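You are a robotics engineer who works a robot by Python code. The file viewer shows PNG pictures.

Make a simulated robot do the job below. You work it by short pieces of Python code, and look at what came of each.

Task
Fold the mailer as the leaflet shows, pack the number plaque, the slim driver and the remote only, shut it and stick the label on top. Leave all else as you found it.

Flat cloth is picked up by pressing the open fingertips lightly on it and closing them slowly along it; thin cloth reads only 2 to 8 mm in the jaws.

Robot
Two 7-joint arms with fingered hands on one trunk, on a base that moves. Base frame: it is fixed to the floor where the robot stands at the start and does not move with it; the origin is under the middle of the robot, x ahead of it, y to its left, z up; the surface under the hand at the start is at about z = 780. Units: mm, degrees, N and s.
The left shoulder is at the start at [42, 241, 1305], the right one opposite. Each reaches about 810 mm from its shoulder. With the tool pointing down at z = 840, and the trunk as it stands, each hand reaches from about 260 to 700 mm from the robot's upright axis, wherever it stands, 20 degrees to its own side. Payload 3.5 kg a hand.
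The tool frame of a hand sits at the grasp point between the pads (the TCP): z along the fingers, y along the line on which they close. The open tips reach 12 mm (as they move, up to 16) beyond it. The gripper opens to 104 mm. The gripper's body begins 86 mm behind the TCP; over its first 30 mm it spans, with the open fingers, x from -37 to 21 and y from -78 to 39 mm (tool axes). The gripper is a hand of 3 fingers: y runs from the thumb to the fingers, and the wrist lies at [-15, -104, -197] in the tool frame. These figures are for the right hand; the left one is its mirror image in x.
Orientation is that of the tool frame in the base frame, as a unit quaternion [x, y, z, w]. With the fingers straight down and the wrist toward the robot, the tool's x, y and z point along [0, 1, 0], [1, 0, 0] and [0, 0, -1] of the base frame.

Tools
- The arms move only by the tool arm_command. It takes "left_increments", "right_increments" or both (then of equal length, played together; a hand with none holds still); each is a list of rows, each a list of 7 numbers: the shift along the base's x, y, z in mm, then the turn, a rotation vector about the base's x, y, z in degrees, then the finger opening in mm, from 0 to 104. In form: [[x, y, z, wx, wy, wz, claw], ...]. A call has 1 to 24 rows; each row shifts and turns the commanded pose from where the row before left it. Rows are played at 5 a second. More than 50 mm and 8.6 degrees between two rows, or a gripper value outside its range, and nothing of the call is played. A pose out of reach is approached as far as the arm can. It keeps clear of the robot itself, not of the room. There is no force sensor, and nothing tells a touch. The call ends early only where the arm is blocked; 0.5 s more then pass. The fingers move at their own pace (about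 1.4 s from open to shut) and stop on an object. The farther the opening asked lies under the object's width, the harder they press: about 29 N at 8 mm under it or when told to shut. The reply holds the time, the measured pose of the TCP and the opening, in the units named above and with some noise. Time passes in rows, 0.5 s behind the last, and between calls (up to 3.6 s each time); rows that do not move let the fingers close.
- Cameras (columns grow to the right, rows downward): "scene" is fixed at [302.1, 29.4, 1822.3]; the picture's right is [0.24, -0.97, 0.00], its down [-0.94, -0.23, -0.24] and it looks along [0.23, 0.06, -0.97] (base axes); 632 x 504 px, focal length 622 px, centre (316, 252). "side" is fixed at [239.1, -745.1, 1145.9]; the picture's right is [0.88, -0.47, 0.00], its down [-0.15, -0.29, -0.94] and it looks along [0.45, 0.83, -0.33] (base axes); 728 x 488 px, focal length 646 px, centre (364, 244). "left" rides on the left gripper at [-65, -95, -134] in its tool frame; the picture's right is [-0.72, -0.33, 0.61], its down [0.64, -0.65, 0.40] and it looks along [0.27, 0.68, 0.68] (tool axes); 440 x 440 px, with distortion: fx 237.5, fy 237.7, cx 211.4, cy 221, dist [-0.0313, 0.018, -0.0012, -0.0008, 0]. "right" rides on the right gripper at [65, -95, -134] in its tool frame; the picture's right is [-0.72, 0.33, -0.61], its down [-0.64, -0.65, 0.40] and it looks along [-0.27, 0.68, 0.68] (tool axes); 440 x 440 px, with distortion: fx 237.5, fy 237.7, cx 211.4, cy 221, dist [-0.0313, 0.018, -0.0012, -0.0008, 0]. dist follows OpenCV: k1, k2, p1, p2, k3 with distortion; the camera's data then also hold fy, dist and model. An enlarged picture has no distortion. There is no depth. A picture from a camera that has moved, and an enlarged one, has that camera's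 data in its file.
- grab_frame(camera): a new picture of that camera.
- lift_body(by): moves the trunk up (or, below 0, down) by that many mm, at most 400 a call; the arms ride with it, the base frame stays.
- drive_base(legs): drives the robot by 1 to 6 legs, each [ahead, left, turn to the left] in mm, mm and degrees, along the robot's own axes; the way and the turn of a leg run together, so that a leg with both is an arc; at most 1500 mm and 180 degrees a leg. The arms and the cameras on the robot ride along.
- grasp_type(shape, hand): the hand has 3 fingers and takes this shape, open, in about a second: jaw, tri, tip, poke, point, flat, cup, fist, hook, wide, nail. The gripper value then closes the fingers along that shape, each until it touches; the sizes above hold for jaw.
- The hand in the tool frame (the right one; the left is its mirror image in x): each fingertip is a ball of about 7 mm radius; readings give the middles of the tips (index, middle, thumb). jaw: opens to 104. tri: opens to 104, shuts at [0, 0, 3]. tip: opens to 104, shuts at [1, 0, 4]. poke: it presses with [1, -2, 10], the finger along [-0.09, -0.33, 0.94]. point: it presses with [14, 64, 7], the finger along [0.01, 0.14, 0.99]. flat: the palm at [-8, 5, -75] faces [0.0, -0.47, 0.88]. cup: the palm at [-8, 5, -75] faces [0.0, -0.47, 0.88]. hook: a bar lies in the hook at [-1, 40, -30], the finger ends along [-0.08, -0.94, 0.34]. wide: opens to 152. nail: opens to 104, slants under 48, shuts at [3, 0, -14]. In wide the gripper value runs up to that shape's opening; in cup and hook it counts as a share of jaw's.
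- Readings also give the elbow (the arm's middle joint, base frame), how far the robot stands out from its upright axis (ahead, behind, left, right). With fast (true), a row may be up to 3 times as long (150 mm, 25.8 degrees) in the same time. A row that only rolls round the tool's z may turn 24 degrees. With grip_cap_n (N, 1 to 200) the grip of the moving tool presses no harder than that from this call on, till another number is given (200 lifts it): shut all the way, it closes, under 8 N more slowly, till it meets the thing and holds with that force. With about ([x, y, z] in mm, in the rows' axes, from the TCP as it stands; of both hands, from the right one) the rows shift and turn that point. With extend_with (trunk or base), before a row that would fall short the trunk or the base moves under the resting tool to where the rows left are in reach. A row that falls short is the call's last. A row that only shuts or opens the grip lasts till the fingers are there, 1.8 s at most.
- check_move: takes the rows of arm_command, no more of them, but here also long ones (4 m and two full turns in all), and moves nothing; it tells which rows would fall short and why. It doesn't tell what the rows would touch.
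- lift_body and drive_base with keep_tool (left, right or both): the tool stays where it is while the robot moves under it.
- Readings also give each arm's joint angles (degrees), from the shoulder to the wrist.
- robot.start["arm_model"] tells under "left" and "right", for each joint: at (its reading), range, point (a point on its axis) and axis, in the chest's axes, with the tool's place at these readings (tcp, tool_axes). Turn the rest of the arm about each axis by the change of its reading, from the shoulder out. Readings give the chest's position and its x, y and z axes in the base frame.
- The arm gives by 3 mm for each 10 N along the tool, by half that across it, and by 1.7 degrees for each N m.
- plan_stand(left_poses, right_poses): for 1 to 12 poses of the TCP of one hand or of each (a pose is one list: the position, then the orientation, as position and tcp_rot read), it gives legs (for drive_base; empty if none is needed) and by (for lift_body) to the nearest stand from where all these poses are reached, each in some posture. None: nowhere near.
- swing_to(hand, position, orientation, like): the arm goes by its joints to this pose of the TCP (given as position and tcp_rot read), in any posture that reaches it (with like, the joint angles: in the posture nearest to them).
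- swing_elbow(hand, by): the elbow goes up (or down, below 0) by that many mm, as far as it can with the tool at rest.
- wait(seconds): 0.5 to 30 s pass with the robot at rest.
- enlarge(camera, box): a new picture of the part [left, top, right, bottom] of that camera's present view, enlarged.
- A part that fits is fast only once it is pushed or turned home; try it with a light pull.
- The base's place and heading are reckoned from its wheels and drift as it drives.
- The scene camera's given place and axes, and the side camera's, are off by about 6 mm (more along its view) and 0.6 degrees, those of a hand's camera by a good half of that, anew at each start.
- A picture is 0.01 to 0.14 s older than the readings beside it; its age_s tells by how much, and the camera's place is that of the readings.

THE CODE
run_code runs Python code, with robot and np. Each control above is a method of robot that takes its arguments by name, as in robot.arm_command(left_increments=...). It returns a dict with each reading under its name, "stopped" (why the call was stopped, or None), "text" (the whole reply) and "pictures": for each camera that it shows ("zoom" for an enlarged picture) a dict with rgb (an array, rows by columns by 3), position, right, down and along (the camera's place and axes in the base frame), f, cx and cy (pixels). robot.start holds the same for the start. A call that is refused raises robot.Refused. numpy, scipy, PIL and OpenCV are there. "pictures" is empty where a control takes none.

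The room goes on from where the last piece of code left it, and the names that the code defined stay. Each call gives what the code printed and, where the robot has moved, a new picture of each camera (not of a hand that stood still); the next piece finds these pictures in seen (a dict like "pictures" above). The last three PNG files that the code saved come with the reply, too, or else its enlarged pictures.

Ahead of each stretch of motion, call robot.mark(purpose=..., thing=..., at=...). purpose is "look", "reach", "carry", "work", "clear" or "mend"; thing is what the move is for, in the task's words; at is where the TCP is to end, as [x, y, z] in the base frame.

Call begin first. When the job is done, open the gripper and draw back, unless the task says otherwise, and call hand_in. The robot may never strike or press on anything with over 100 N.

Request:
begin()

```text
The code runs in /workdir/runs/start0.
t: 0.0
left_position: [468.3, 71.9, 1002.5]
left_tcp_rot: [0.707, 0.707, 0.0, 0.0]
left_gripper_width: 103.5
left_shape: jaw
left_fingertips: [[-6.2, 58.0, 3.0], [11.5, 58.4, 3.9], [-0.6, -58.8, 1.9]]
left_joint angles: [32.0, 7.9, -38.8, 112.4, 0.8, -100.8, 39.6]
left_elbow: [204.2, 265.2, 1052.2]
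right_position: [376.3, -233.2, 939.1]
right_tcp_rot: [0.707, 0.707, 0.0, 0.0]
right_gripper_width: 103.5
right_shape: jaw
right_fingertips: [[6.1, 57.2, 2.9], [-11.1, 59.0, 4.2], [0.3, -58.8, 1.9]]
right_joint angles: [-4.3, 15.0, -6.4, 132.8, 6.0, -86.5, 14.7]
right_elbow: [31.6, -317.5, 1012.0]
trunk travel left (down, up): [-401.0, 353.0]
robot x, y, heading: [1.2, -3.0, -0.1]
stands out: [543.0, 240.0, 331.0, 374.0]
chest position: [21.6, 1.4, 1307.1]
chest axes: [[0.9981, 0.0, -0.0612], [0.0, 1.0, 0.0], [0.0612, 0.0, 0.9981]]
at 0 s; pictures: scene, right, left, side
```

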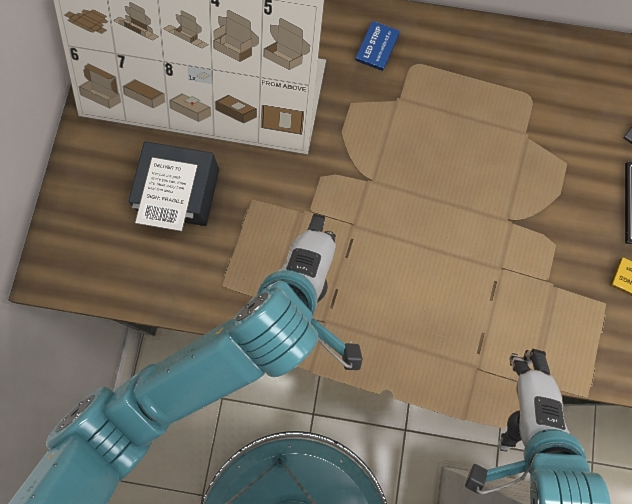

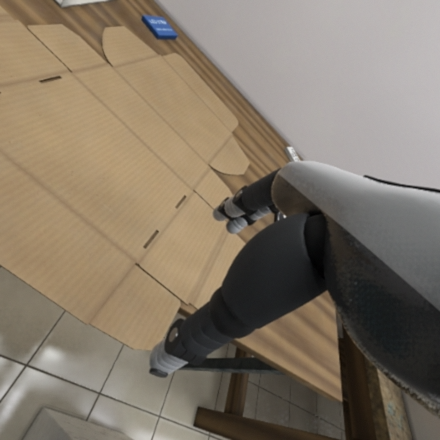

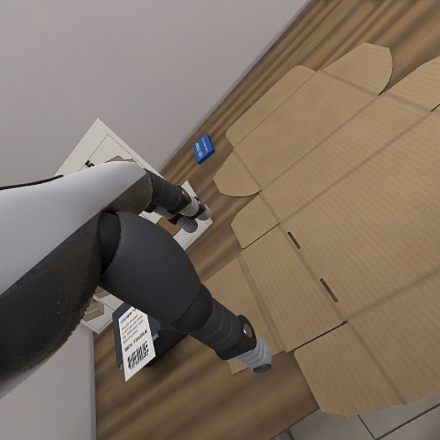

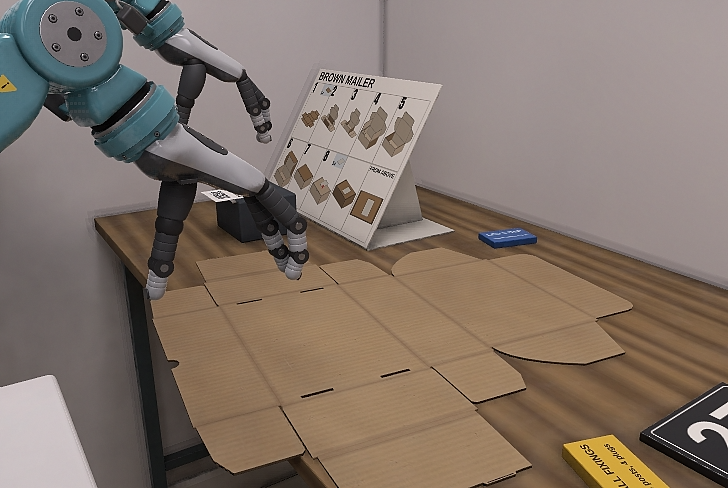

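```python
from PIL import Image
import json
def save(p,name):
    Image.fromarray(np.asarray(p['rgb']).astype(np.uint8)).save(name)
print(robot.start.keys())
print(robot.start['arm_model'])
r=robot.enlarge(camera='side',box=[260,60,450,255]); save(r['pictures']['zoom'],'a.png'); print(r['pictures']['zoom']['rgb'].shape, r['text'])
r=robot.enlarge(camera='scene',box=[50,0,200,130]); save(r['pictures']['zoom'],'b.png')
r=robot.enlarge(camera='scene',box=[185,0,335,160]); save(r['pictures']['zoom'],'c.png')
```

```text
dict_keys(['stopped', 'text', 't', 'left_position', 'left_tcp_rot', 'left_gripper_width', 'left_shape', 'left_fingertips', 'left_joint angles', 'left_elbow', 'right_position', 'right_tcp_rot', 'right_gripper_width', 'right_shape', 'right_fingertips', 'right_joint angles', 'right_elbow', 'trunk travel left (down, up)', 'robot x, y, heading', 'stands out', 'chest position', 'chest axes', 'pictures', 'arm_model'])
{'left': {'at': [32.01, 7.95, -38.76, 112.38, 0.82, -100.8, 39.59], 'range': [[-66.0, 170.0], [-23.0, 147.0], [-147.0, 147.0], [2.0, 144.0], [-164.0, 164.0], [-115.0, 115.0], [-172.0, 172.0]], 'point': [[20.0, 173.5, 0.0], [20.0, 240.5, 0.0], [67.5, 253.0, -76.0], [198.6, 264.4, -243.5], [260.8, 205.5, -205.6], [346.7, 87.0, -85.6], [382.4, 87.0, -127.4]], 'axis': [[0.0, -1.0, 0.0], [0.848, 0.0, 0.53], [-0.525, -0.1383, 0.8398], [-0.4738, -0.7722, -0.4233], [-0.4539, 0.626, -0.6341], [-0.4845, -0.7706, -0.414], [-0.6495, -0.0001, 0.7603]], 'slides': [False, False, False, False, False, False, False], 'tcp': [463.0, 71.9, -276.1], 'tool_axes': [[-0.0001, 1.0, 0.0001], [0.9981, 0.0001, 0.0612], [0.0612, 0.0001, -0.9981]]}, 'right': {'at': [-4.27, 14.98, -6.35, 132.84, 6.03, -86.46, 14.73], 'range': [[-66.0, 170.0], [-23.0, 147.0], [-147.0, 147.0], [2.0,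 144.0], [-164.0, 164.0], [-115.0, 115.0], [-172.0, 172.0]], 'point': [[20.0, -173.5, 0.0], [20.0, -240.5, 0.0], [13.5, -263.9, -87.2], [26.7, -315.4, -293.5], [113.5, -296.1, -264.1], [260.0, -248.0, -154.3], [295.8, -248.0, -196.2]], 'axis': [[0.0, -1.0, 0.0], [-0.9972, 0.0, 0.0744], [-0.0719, -0.2585, -0.9633], [0.1294, -0.9601, 0.248], [0.774, 0.2541, 0.5799], [0.1938, -0.967, 0.1651], [0.6494, 0.0003, -0.7604]], 'slides': [False, False, False, False, False, False, False], 'tcp': [376.3, -232.9, -344.8], 'tool_axes': [[-0.0004, 1.0, 0.0], [0.9981, 0.0004, 0.061], [0.061, 0.0, -0.9981]]}}
(488, 728, 3) 2.50 times; it has an f, cx and cy of its own
at 0 s; pictures: a.png, b.png, c.png
```

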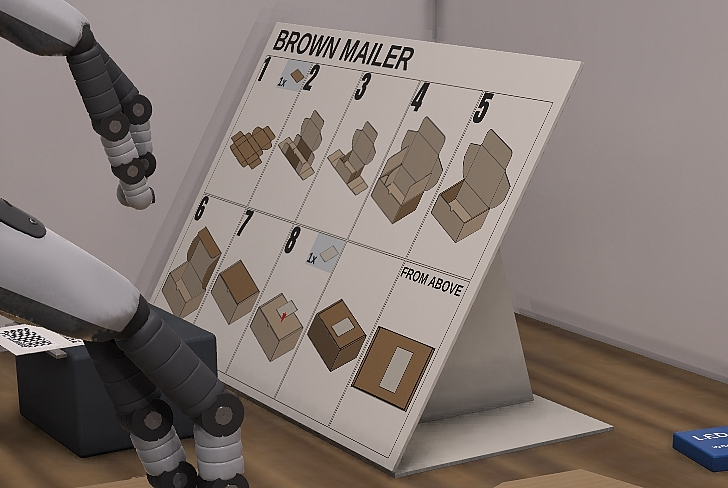

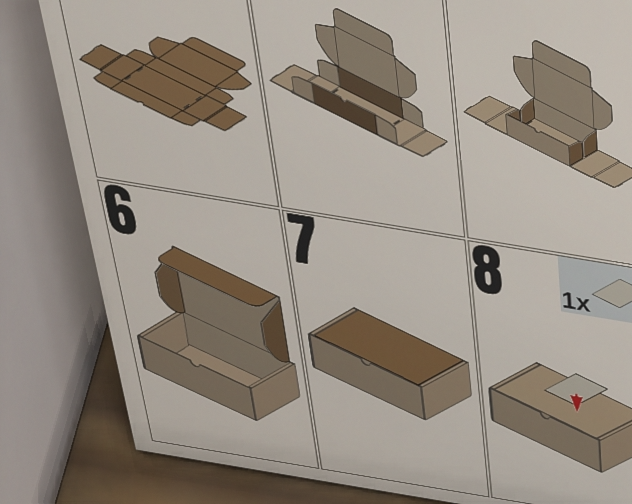

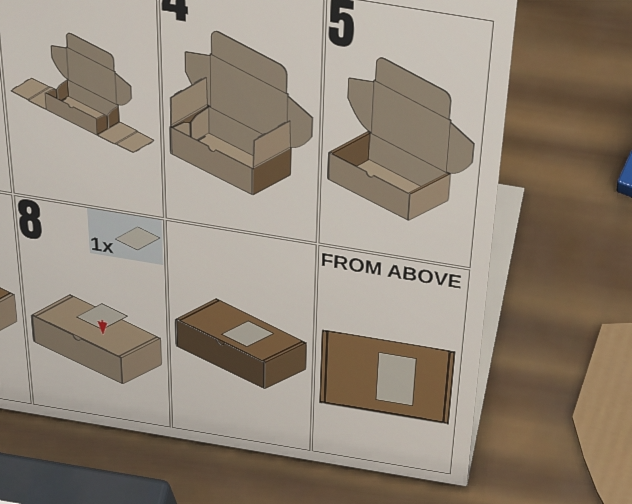

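```python
def zoom(cam,box,name=None):
    r=robot.enlarge(camera=cam,box=box); p=r['pictures']['zoom']
    if name: save(p,name)
    return p
zoom('scene',[60,-10+10,165,84-20],'a.png')
zoom('scene',[160,0,265,84],'b.png')
zoom('scene',[70,50,175,134],'c.png')
```

```text
at 0 s; pictures: a.png, b.png, c.png
```

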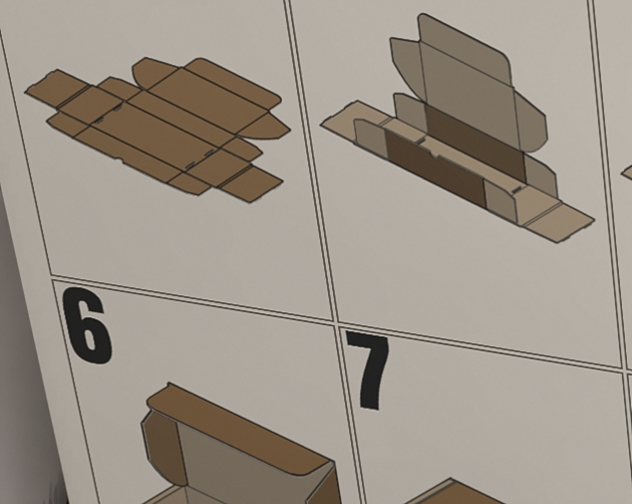

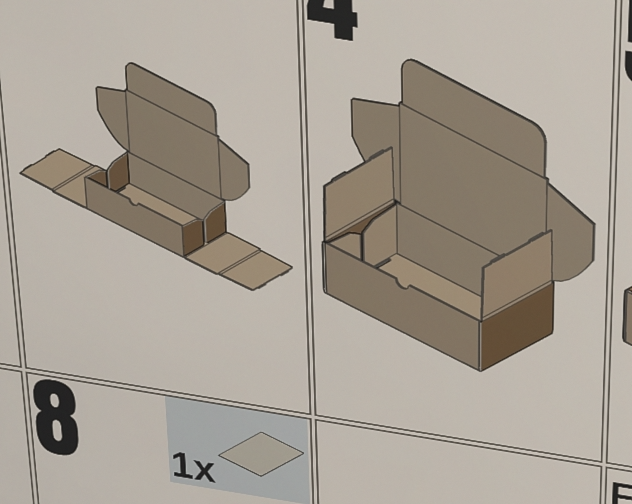

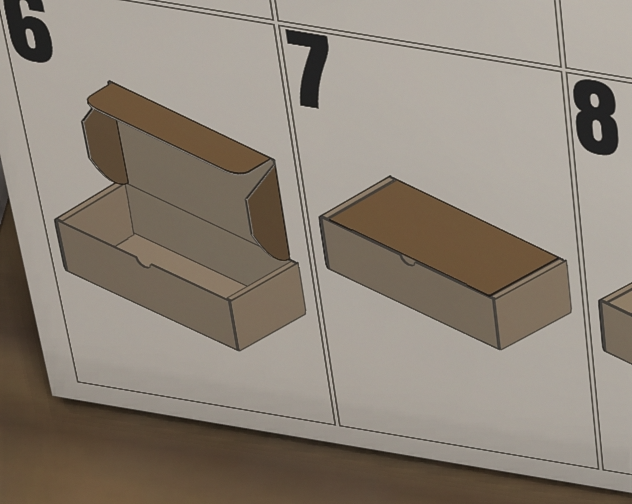

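```python
zoom('scene',[120,130,240,240],'a.png')
zoom('scene',[500,100,632,320],'b.png')
zoom('side',[520,350,728,488],'c.png')
```

```text
at 0 s; pictures: a.png, b.png, c.png
```

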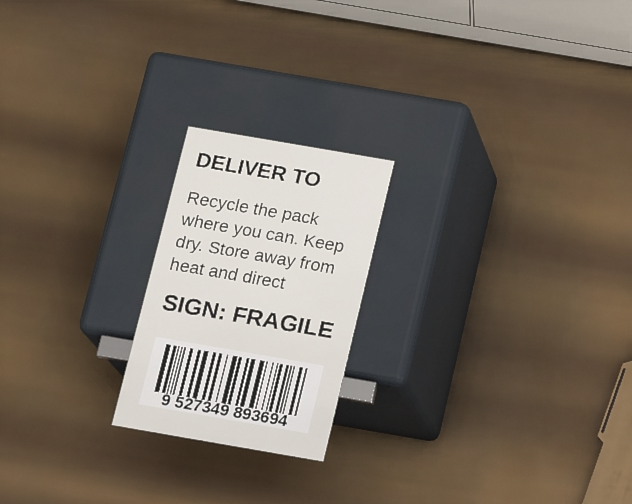

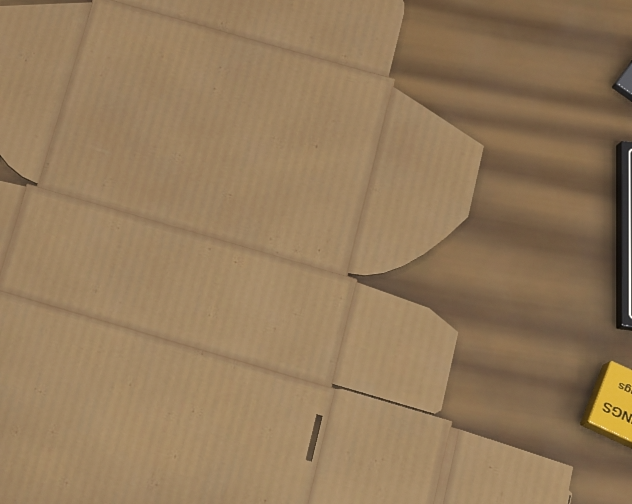

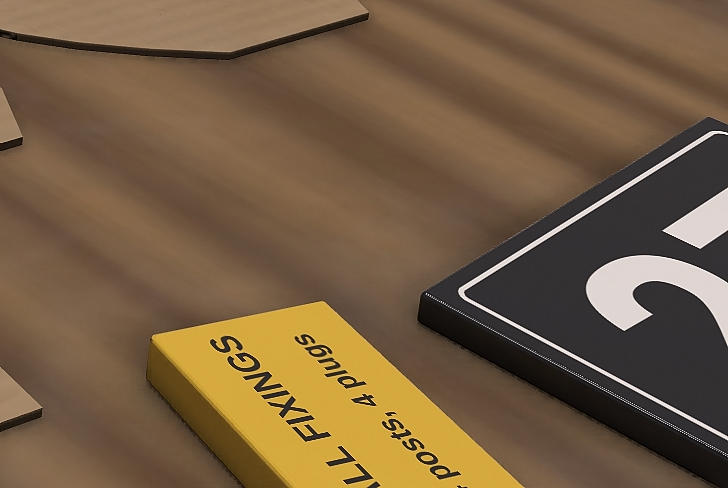

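```python
import cv2
from scipy.spatial.transform import Rotation as Rot
S0=robot.start['pictures']
for k,p in S0.items():
    print(k,{a:(b if a!='rgb' else b.shape) for a,b in p.items()})
def ray(p,u,v):
    x=(u-p['cx'])/p['f']; y=(v-p['cy'])/p.get('fy',p['f'])
    if p.get('dist') is not None:
        K=np.array([[p['f'],0,p['cx']],[0,p.get('fy',p['f']),p['cy']],[0,0,1]])
        x,y=cv2.undistortPoints(np.array([[[u,v]]],float),K,np.array(p['dist'],float))[0,0]
    d=np.array(p['right'])*x+np.array(p['down'])*y+np.array(p['along'])
    return np.array(p['position'],float),d/np.linalg.norm(d)
def onz(p,u,v,z=780):
    o,d=ray(p,u,v); return o+d*(z-o[2])/d[2]
def proj(p,X):
    X=np.array(X,float)-np.array(p['position'])
    x,y,z=X@np.array(p['right']),X@np.array(p['down']),X@np.array(p['along'])
    x/=z;y/=z
    if p.get('dist') is not None:
        k1,k2,p1,p2,k3=p['dist']; r2=x*x+y*y; s=1+k1*r2+k2*r2*r2+k3*r2**3
        x,y=x*s+2*p1*x*y+p2*(r2+2*x*x), y*s+p1*(r2+2*y*y)+2*p2*x*y
    return np.array([p['f']*x+p['cx'],p.get('fy',p['f'])*y+p['cy']])
def tri(*obs):
    A=np.zeros((3,3));b=np.zeros(3);R=[]
    for p,u,v in obs:
        o,d=ray(p,u,v);M=np.eye(3)-np.outer(d,d);A+=M;b+=M@o;R.append((o,M))
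    X=np.linalg.solve(A,b)
    return X,[round(float(np.linalg.norm(M@(X-o))),1) for o,M in R]
np.set_printoptions(precision=1,suppress=True)
Z1=zoom('scene',[215,150,425,318],'a.png')
Z2=zoom('scene',[420,200,630,440],'b.png')
Z3=zoom('scene',[330,50,580,250],'c.png')
```

```text
scene {'position': array([ 302.1,   29.4, 1822.3]), 'right': array([ 0.2419, -0.9703,  0.    ]), 'down': array([-0.9422, -0.2349, -0.2388]), 'along': array([ 0.2317,  0.0578, -0.9711]), 'f': 622.3, 'cx': 316.0, 'cy': 252.0, 'age_s': 0.104, 'rgb': (504, 632, 3)}
right {'position': array([ 280. , -167.9, 1072.7]), 'right': array([ 0.3269, -0.7186,  0.6137]), 'down': array([-0.6519, -0.6416, -0.4041]), 'along': array([ 0.6843, -0.2679, -0.6782]), 'f': 237.5, 'cx': 211.4, 'cy': 221.0, 'fy': 237.7, 'dist': array([-0.0313,  0.018 , -0.0012, -0.0008,  0.    ]), 'model': 'radial', 'age_s': 0.012, 'rgb': (440, 440, 3)}
left {'position': array([ 372.1,    7.4, 1136.6]), 'right': array([-0.3256, -0.719 , -0.614 ]), 'down': array([-0.6531,  0.6406, -0.4037]), 'along': array([ 0.6836,  0.2696, -0.6783]), 'f': 237.5, 'cx': 211.4, 'cy': 221.0, 'fy': 237.7, 'dist': array([-0.0313,  0.018 , -0.0012, -0.0008,  0.    ]), 'model': 'radial', 'age_s': 0.037, 'rgb': (440, 440, 3)}
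side {'position': array([ 239.1, -745.1, 1145.9]), 'right': array([ 0.8811, -0.473 ,  0.    ]), 'down': array([-0.155 , -0.2888, -0.9448]), 'along': array([ 0.4469,  0.8324, -0.3278]), 'f': 645.9, 'cx': 364.0, 'cy': 244.0, 'age_s': 0.095, 'rgb': (488, 728, 3)}
at 0 s; pictures: a.png, b.png, c.png
```

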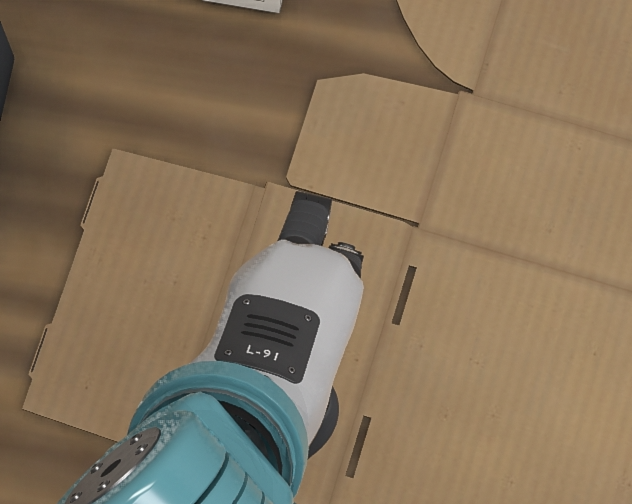

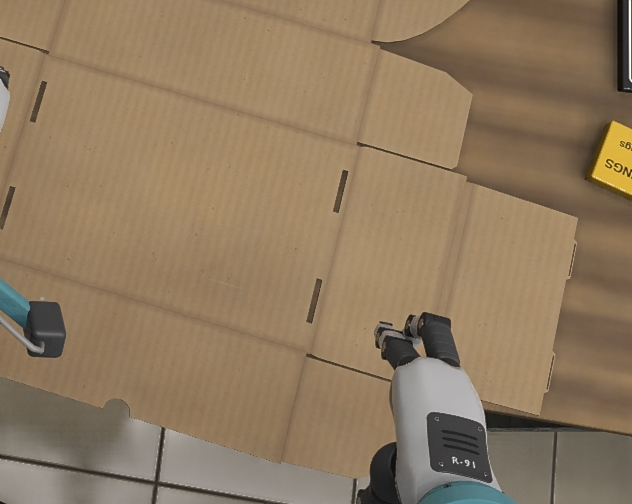

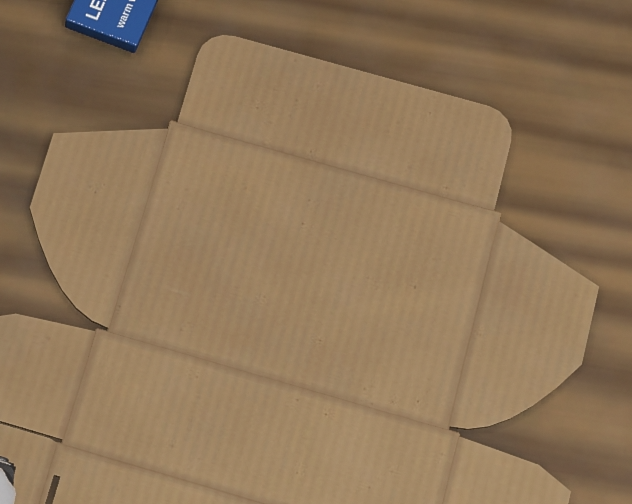

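```python
def projN(p,P):
    X=P-np.array(p['position'])
    x,y,z=X@np.array(p['right']),X@np.array(p['down']),X@np.array(p['along'])
    x=x/z;y=y/z
    if p.get('dist') is not None:
        k1,k2,p1,p2,k3=p['dist']; r2=x*x+y*y; s=1+k1*r2+k2*r2*r2+k3*r2**3
        x,y=x*s+2*p1*x*y+p2*(r2+2*x*x), y*s+p1*(r2+2*y*y)+2*p2*x*y
    return p['f']*x+p['cx'],p.get('fy',p['f'])*y+p['cy'],z
def ortho(ps,xr,yr,z,s=1.5,grid=50,name=None):
    xs=np.arange(xr[1],xr[0],-1/s); ys=np.arange(yr[1],yr[0],-1/s)
    XX,YY=np.meshgrid(xs,ys,indexing='ij'); P=np.stack([XX,YY,np.full_like(XX,z)],-1)
    out=np.zeros(XX.shape+(3,),np.uint8)
    for p in ps:
        u,v,d=projN(p,P); h,w=p['rgb'].shape[:2]
        m=(u>=1)&(v>=1)&(u<w-2)&(v<h-2)&(d>0)
        im=cv2.remap(np.asarray(p['rgb']).astype(np.uint8),u.astype(np.float32)-0.5*0,v.astype(np.float32)-0.5*0,cv2.INTER_CUBIC)
        out[m]=im[m]
    if grid:
        for x in range(int(np.ceil(xr[0]/grid))*grid,int(xr[1]),grid):
            r=int(round((xr[1]-x)*s)); 
            cv2.putText(out,str(x),(2,r-2),0,0.4,(255,255,0),1)
            for y in range(int(np.ceil(yr[0]/grid))*grid,int(yr[1]),grid):
                c=int(round((yr[1]-y)*s)); cv2.drawMarker(out,(c,r),(0,255,255),cv2.MARKER_CROSS,7,1)
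        for y in range(int(np.ceil(yr[0]/grid))*grid,int(yr[1]),grid):
            c=int(round((yr[1]-y)*s)); cv2.putText(out,str(y),(c-12,12),0,0.4,(255,255,0),1)
    if name: Image.fromarray(out).save(name)
    return out
def mosaic(cam='scene',n=3):
    W,H=(632,504) if cam=='scene' else ((728,488) if cam=='side' else (440,440))
    ps=[]
    for i in range(n):
        for j in range(n):
            ps.append(zoom(cam,[max(0,int(W*i/n-6)),max(0,int(H*j/n-6)),min(W,int(W*(i+1)/n+6)),min(H,int(H*(j+1)/n+6))]))
    return ps
M0=mosaic()
ortho(M0,(250,950),(-500,550),783,1.4,name='a.png');
```

```text
at 0 s; pictures: a.png
```

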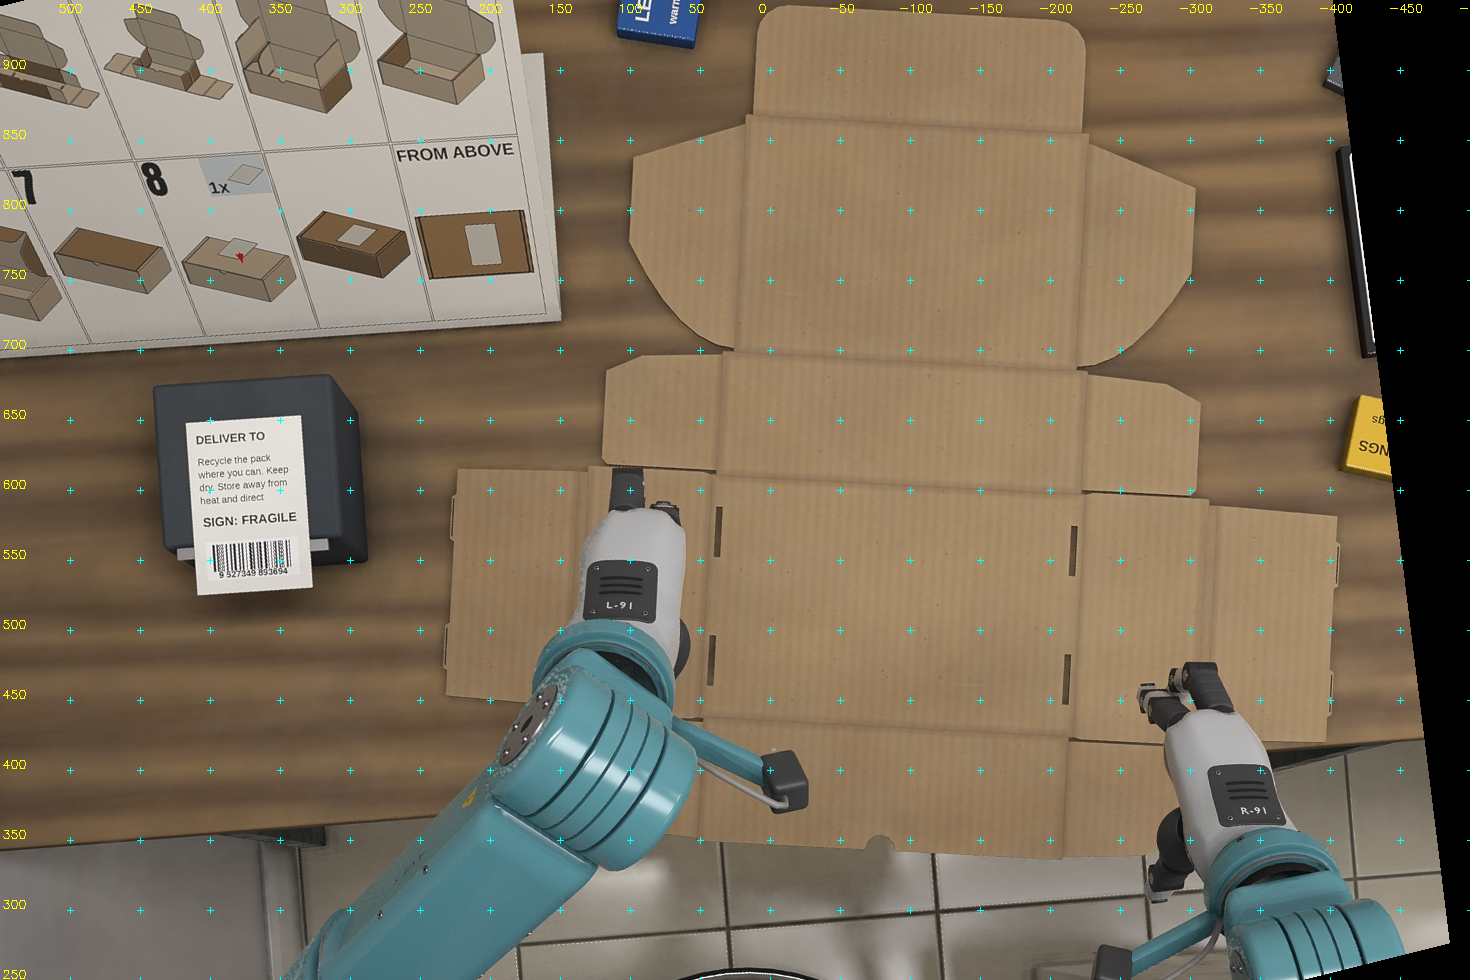

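```python
Sa=zoom('side',[420,290,640,420],'a.png')
Sb=zoom('side',[180,380,400,488],'b.png')
Sc=zoom('side',[380,380,560,488],'c.png')
```

```text
at 0 s; pictures: a.png, b.png, c.png
```

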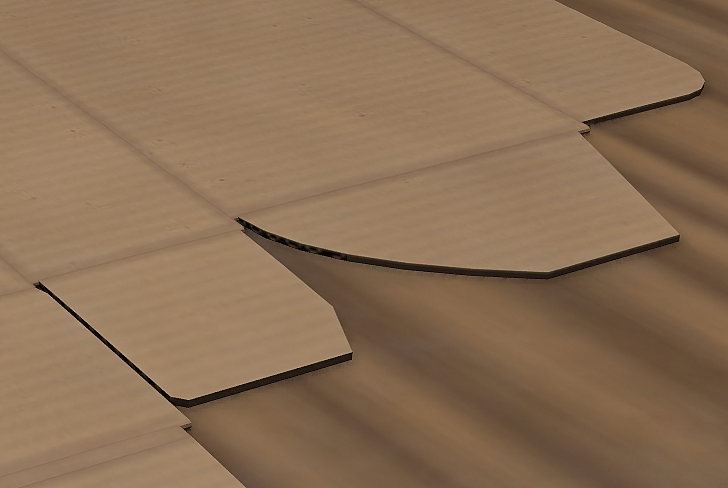

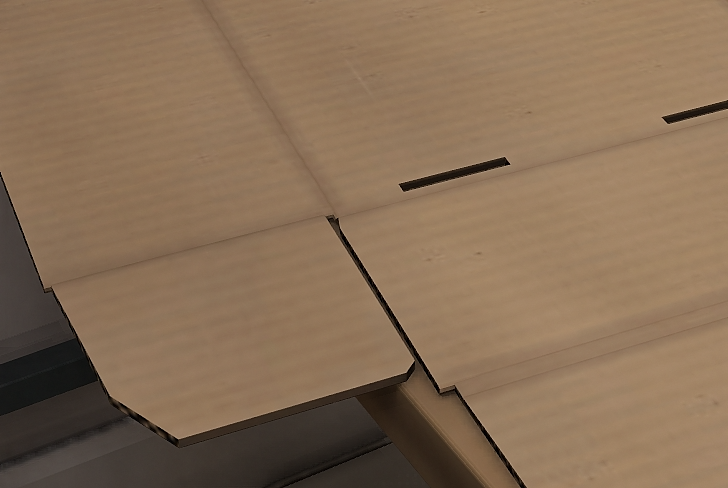

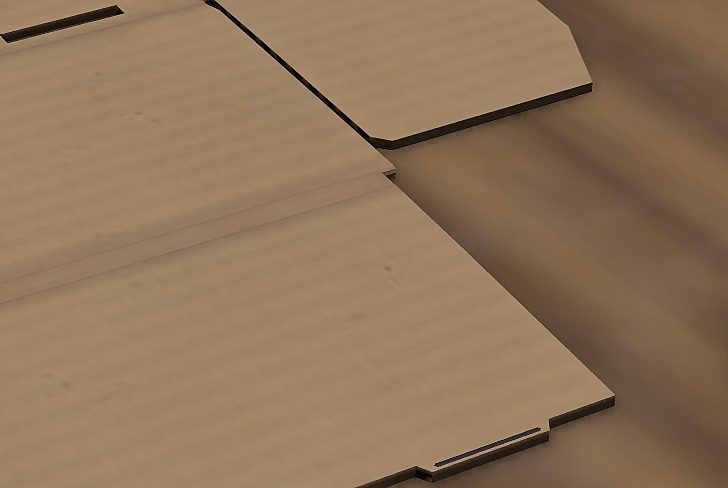

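```python
Sd=zoom('side',[130,170,400,350],'a.png')
Se=zoom('right',[190,110,340,260],'b.png')
Sf=zoom('side',[60,50,360,320],'c.png')
```

```text
at 0 s; pictures: a.png, b.png, c.png
```

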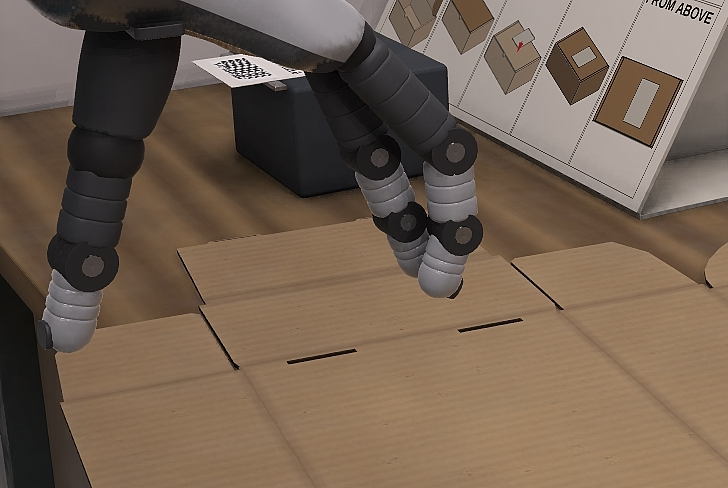

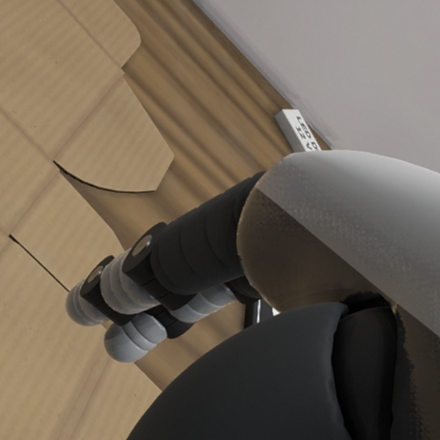

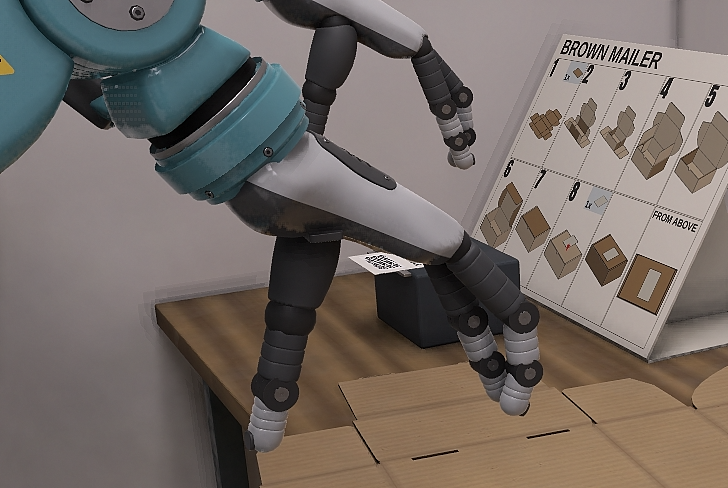

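```python
M0s=mosaic('side',4)
ortho(M0s,(250,1000),(-500,550),783,1.4,name='a.png');
ortho(M0,(250,1000),(-500,550),783,1.4,name='b.png');
```

```text
at 0 s; pictures: a.png, b.png
```

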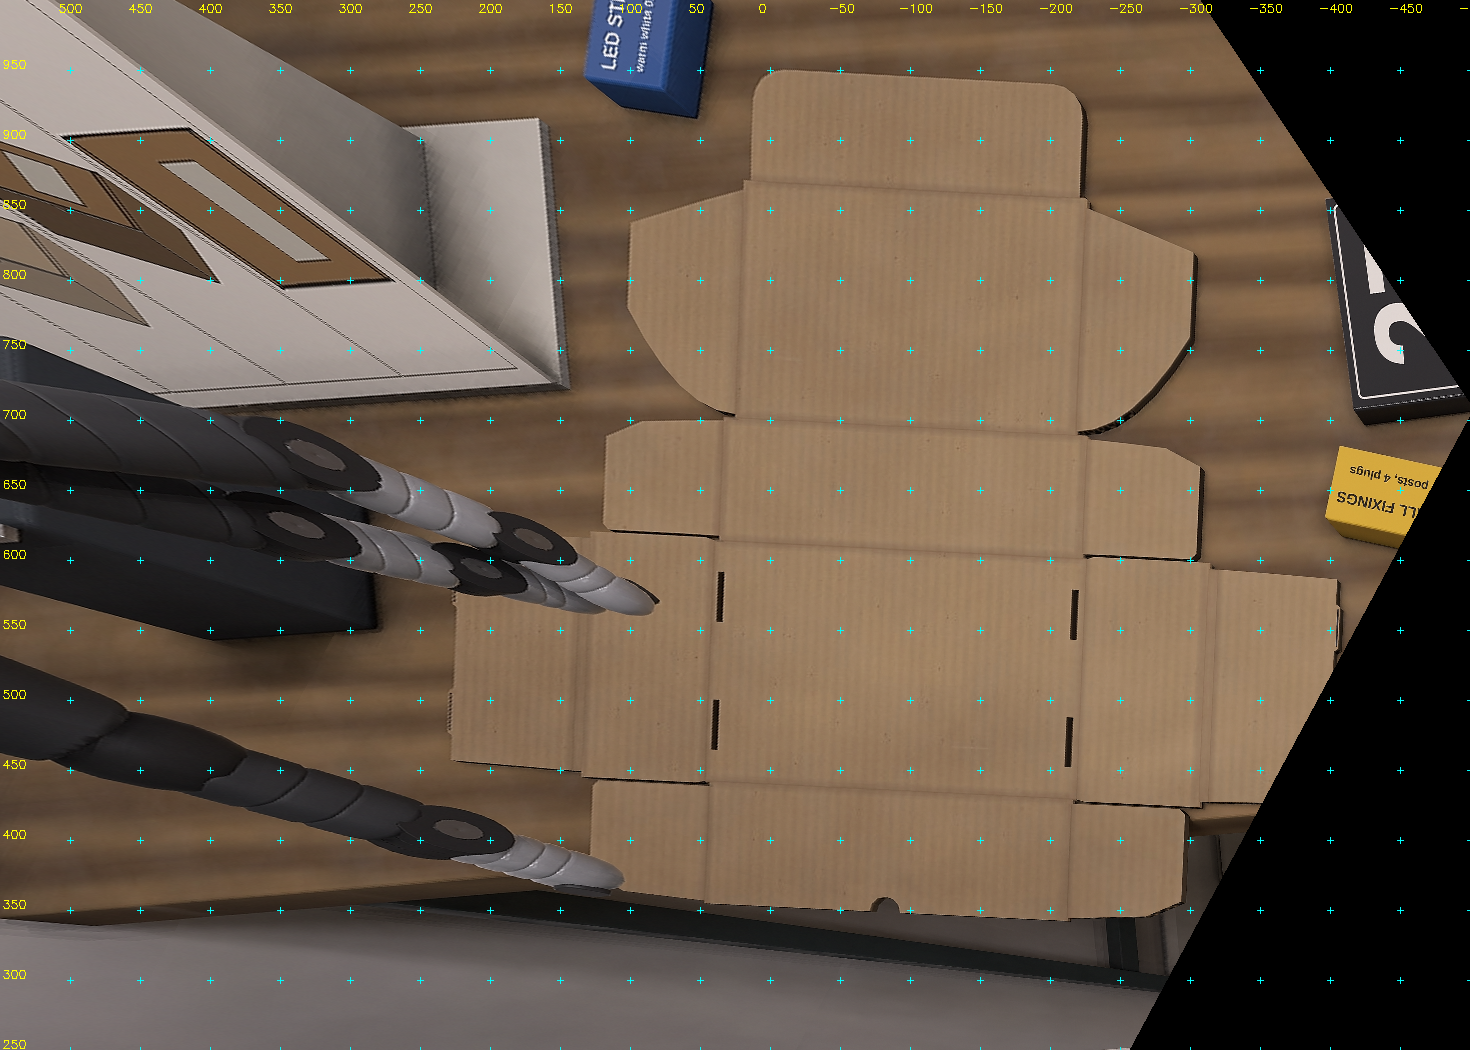

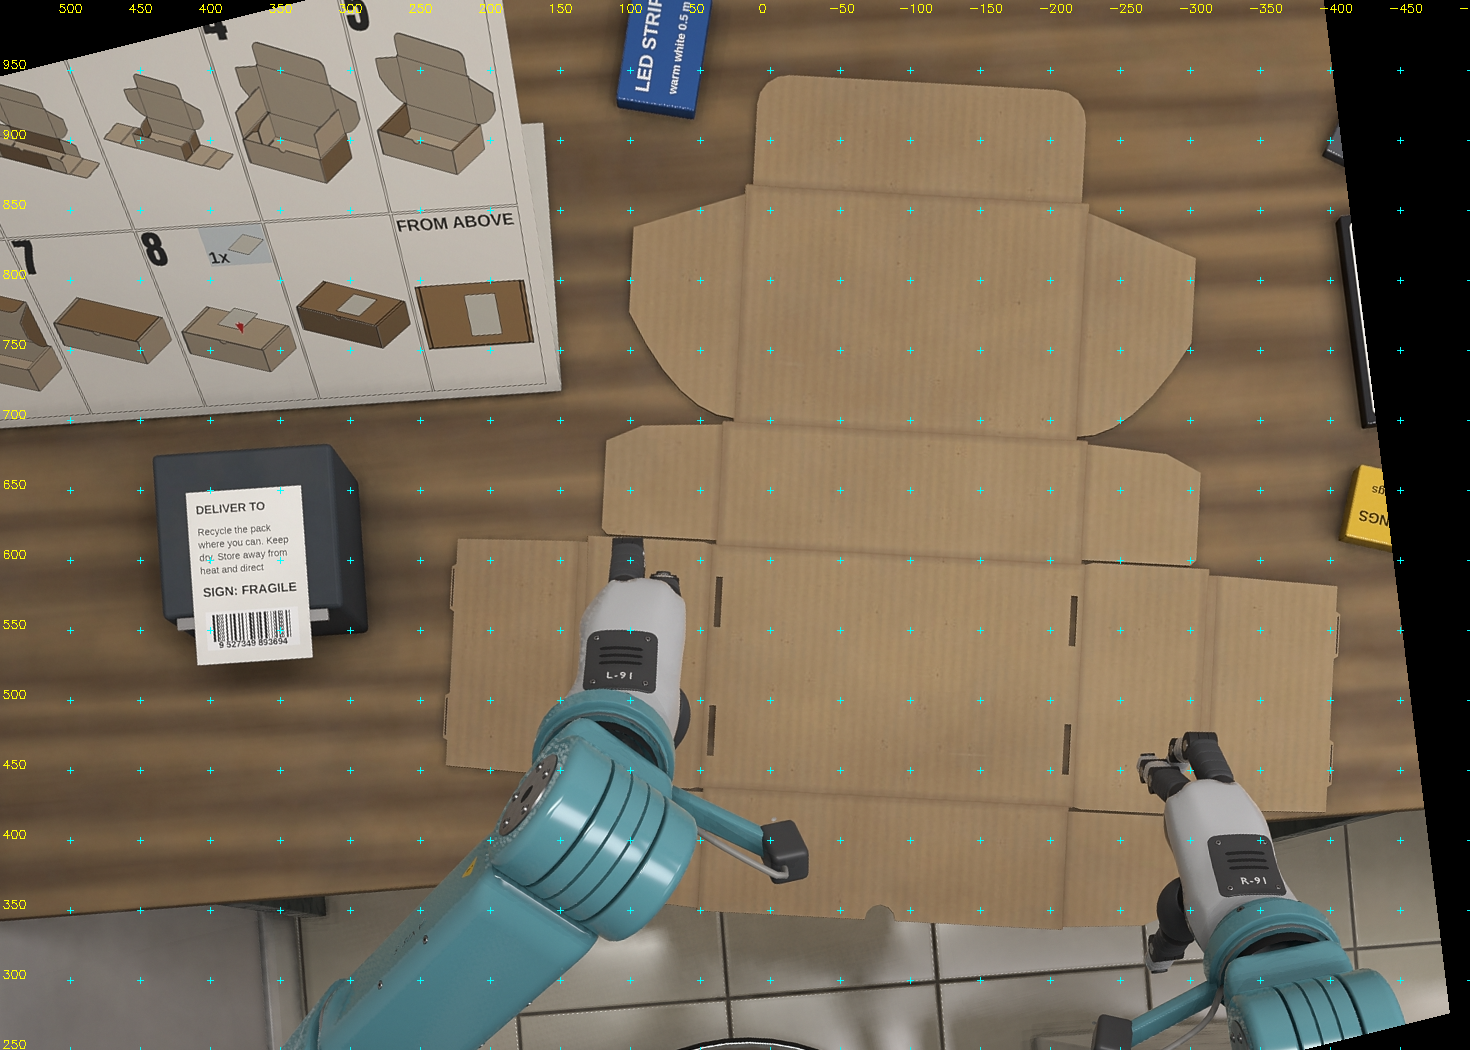

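```python
M0l=mosaic('left',3); M0r=mosaic('right',3)
a=ortho(M0l,(300,1000),(-450,300),783,1.4,name='a.png');
b=ortho(M0r,(300,1000),(-450,300),783,1.4,name='b.png');
p1=zoom('side',[125,245,200,305]); p2=zoom('side',[250,225,325,285])
Image.fromarray(np.vstack([p1['rgb'],p2['rgb']]).astype(np.uint8)).save('c.png')
```

```text
at 0 s; pictures: a.png, b.png, c.png
```

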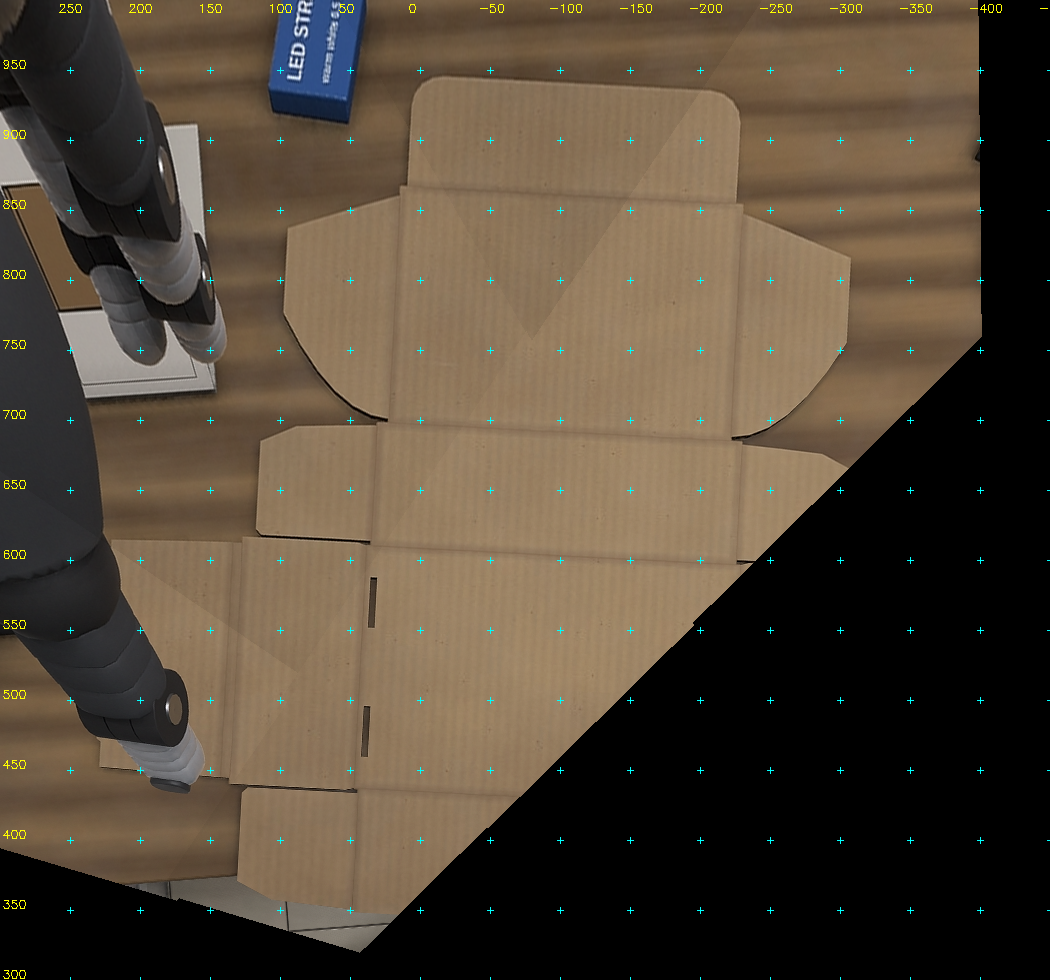

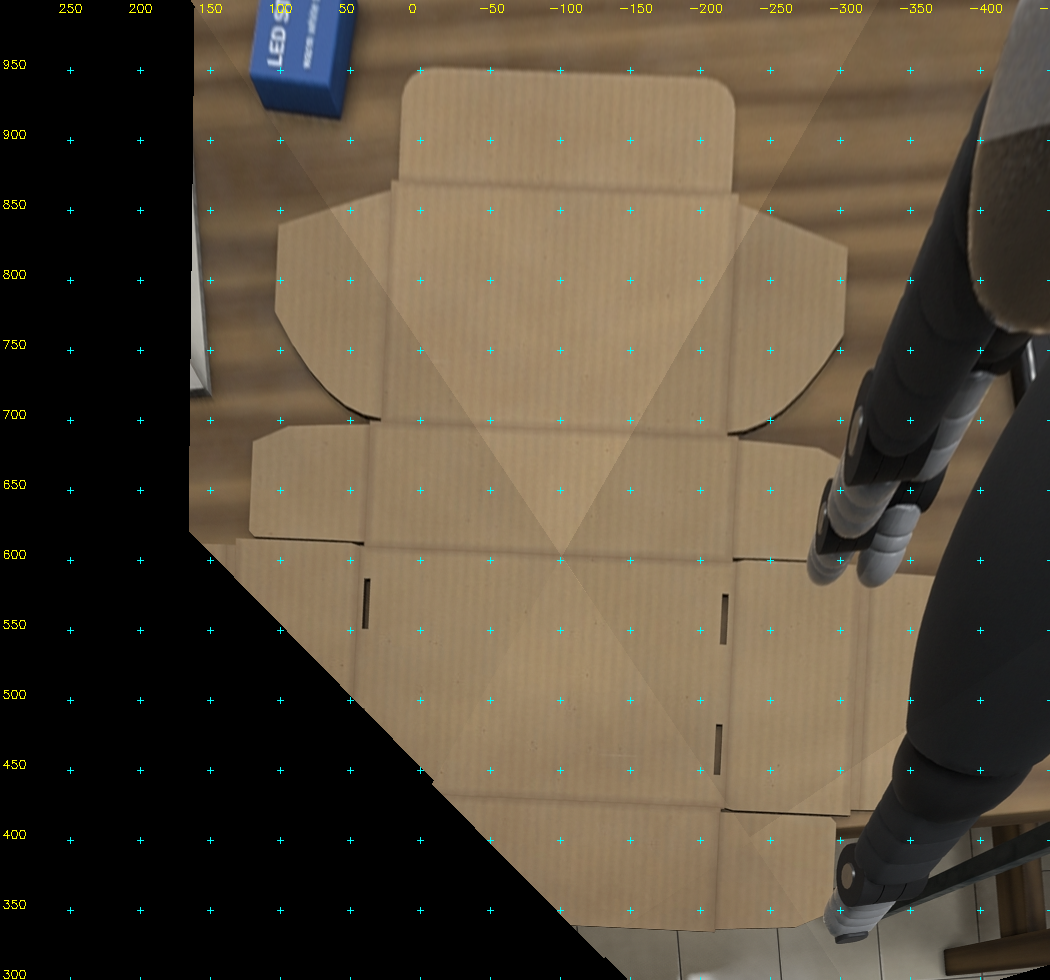

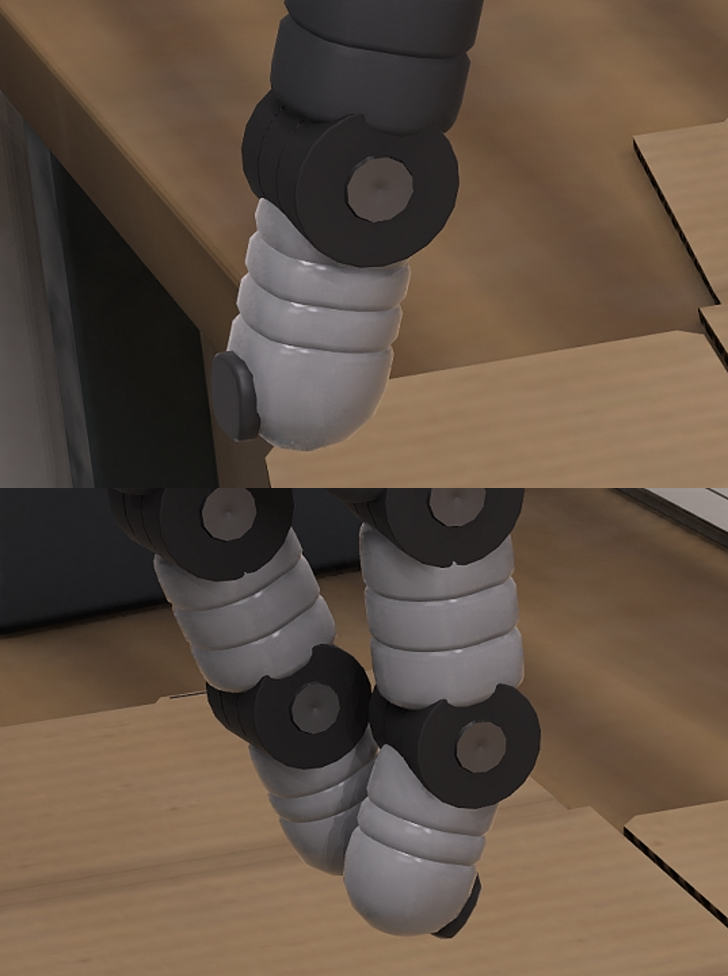

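```python
R0=Rot.from_matrix(np.array([[0,1,0],[1,0,0],[0,0,-1]],float).T)
def Rz(a): return Rot.from_euler('z',a,degrees=True)
def Ry(a): return Rot.from_euler('y',a,degrees=True)
def Rx(a): return Rot.from_euler('x',a,degrees=True)
def ori(yaw=0,pitch=0,roll=0):
    # pitch>0: fingers swing from straight down toward the hand's 'ahead'; roll about the hand's ahead axis
    return Rz(yaw)*Rx(roll)*Ry(-pitch)*R0
ST=dict(robot.start)
CMD={h:dict(p=np.array(ST[h+'_position'],float),R=Rot.from_quat(ST[h+'_tcp_rot']),g=104.) for h in('left','right')}
def meas(h): return np.array(ST[h+'_position'],float),Rot.from_quat(ST[h+'_tcp_rot'])
def upd(r,show=True):
    for k,v in r.items():
        if k not in('pictures',): ST[k]=v
    if show:
        if r.get('stopped'): print('STOPPED',r['stopped'])
        for h in('left','right'):
            p,R=meas(h)
            print(h,'t',ST['t'],p,'err',p-CMD[h]['p'],'rot',np.degrees((R*CMD[h]['R'].inv()).as_rotvec()),'g',ST[h+'_gripper_width'],'q',np.round(ST[h+'_joint angles']).astype(int))
def sync(h):
    CMD[h]['p'],CMD[h]['R']=meas(h)
def mkrows(h,wps,step=40,astep=8,start=None):
    # wps: (p,R,g[,n]) ; None keeps
    s=start or CMD[h]; p,R,g=s['p'].copy(),s['R'],s['g']; rows=[]
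    for w in wps:
        p2=p if w[0] is None else np.array(w[0],float); R2=R if w[1] is None else w[1]; g2=g if w[2] is None else w[2]
        rv=np.degrees((R2*R.inv()).as_rotvec()); d=p2-p
        n=max(1,int(np.ceil(np.linalg.norm(d)/step-1e-6)),int(np.ceil(np.linalg.norm(rv)/astep-1e-6)),w[3] if len(w)>3 else 1)
        for i in range(n): rows.append([*map(float,d/n),*map(float,rv/n),float(g2)])
        p,R,g=p2,R2,g2
    return rows
def pad(L,Rr):
    n=max(len(L or []),len(Rr or []))
    f=lambda a: None if not a else a+[[0,0,0,0,0,0,a[-1][6]]]*(n-len(a))
    return f(L),f(Rr),n
def play(L=None,Rr=None,**kw):
    L,Rr,n=pad(L,Rr)
    for i in range(0,n,24):
        a={}
        if L: a['left_increments']=L[i:i+24]
        if Rr: a['right_increments']=Rr[i:i+24]
        r=robot.arm_command(**a,**kw)
        for h in('left','right'):
            for row in a.get(h+'_increments',[]):
                CMD[h]['p']=CMD[h]['p']+np.array(row[:3]); CMD[h]['R']=Rot.from_rotvec(np.radians(row[3:6]))*CMD[h]['R']; CMD[h]['g']=row[6]
        last=(i+24>=n) or r.get('stopped')
        upd(r,show=bool(last))
        if r.get('stopped'): print(r['text'][:600]); break
    return r
def go(l=None,r=None,step=40,astep=8,**kw):
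    return play(mkrows('left',l,step,astep) if l else None,mkrows('right',r,step,astep) if r else None,**kw)
def chk(l=None,r=None):
    L,Rr,n=pad(mkrows('left',l,1e4,170) if l else None,mkrows('right',r,1e4,170) if r else None)
    a={}
    if L:a['left_increments']=L
    if Rr:a['right_increments']=Rr
    x=robot.check_move(**a); print(x['text']); return x
AM=robot.start['arm_model']
def fk(h,q,chest=None):
    m=AM[h]; R=Rot.identity(); t=np.zeros(3); pts=[]
    for i in range(7):
        P=np.array(m['point'][i]); pts.append(R.apply(P)+t)
        Ri=Rot.from_rotvec(np.radians(q[i]-m['at'][i])*np.array(m['axis'][i])/np.linalg.norm(m['axis'][i]))
        t=R.apply(P-Ri.apply(P))+t; R=R*Ri
    p=R.apply(m['tcp'])+t; Rt=R*Rot.from_matrix(np.array(m['tool_axes']).T)
    cp,cR=chest or (np.array(ST['chest position']),Rot.from_matrix(np.array(ST['chest axes']).T))
    return cR.apply(p)+cp,cR*Rt,cR.apply(np.array(pts))+cp
for h in('left','right'):
    p,R,pts=fk(h,ST[h+'_joint angles']); print(p,R.as_quat(),pts)
BOX=dict(c=np.array([518.7,-89,780.]),yaw=-2.85)
def B(u,v,z): return BOX['c']+Rz(BOX['yaw']).apply([u,v,z])
def toB(X): return Rz(-BOX['yaw']).apply(np.array(X)-BOX['c'])
def pose(p,R): return [*map(float,p),*map(float,R.as_quat())]
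TH=np.array([0,-60,2.])
def tcp_for(pt,R,off): return np.array(pt,float)-R.apply(off)
Ra=ori(25,45)
chk(l=[(B(25,70,14),ori(-35),104)],r=[(tcp_for(B(-160,-50,-15),Ra,TH),Ra,104)])
```

```text
[ 466.6   72.7 1003.3] [ 0.7  0.7 -0.   0. ] [[  41.6  174.9 1305.9]
 [  41.6  241.9 1305.9]
 [  84.3  254.3 1227.1]
 [ 204.9  265.5 1051.8]
 [ 269.2  206.6 1085.9]
 [ 362.2   88.  1200.5]
 [ 395.2   88.  1156.6]]
[ 375.7 -231.5  939.4] [ 0.7  0.7 -0.  -0. ] [[  41.6 -172.1 1305.9]
 [  41.6 -239.1 1305.9]
 [  29.7 -262.5 1219.3]
 [  30.1 -314.1 1012.5]
 [ 118.6 -294.7 1036.4]
 [ 271.6 -246.5 1136.8]
 [ 304.7 -246.5 1092.8]]
every row is in reach
left fingertips at the last pose, as now bent (base frame): [[590.0, -58.0, 791.0], [601.0, -45.0, 790.0], [498.0, 14.0, 792.0]]
right fingertips at the last pose, as now bent (base frame): [[430.0, -90.0, 848.0], [439.0, -104.0, 848.0], [357.0, -130.0, 766.0]]
at 0 s; pictures: scene, side
```

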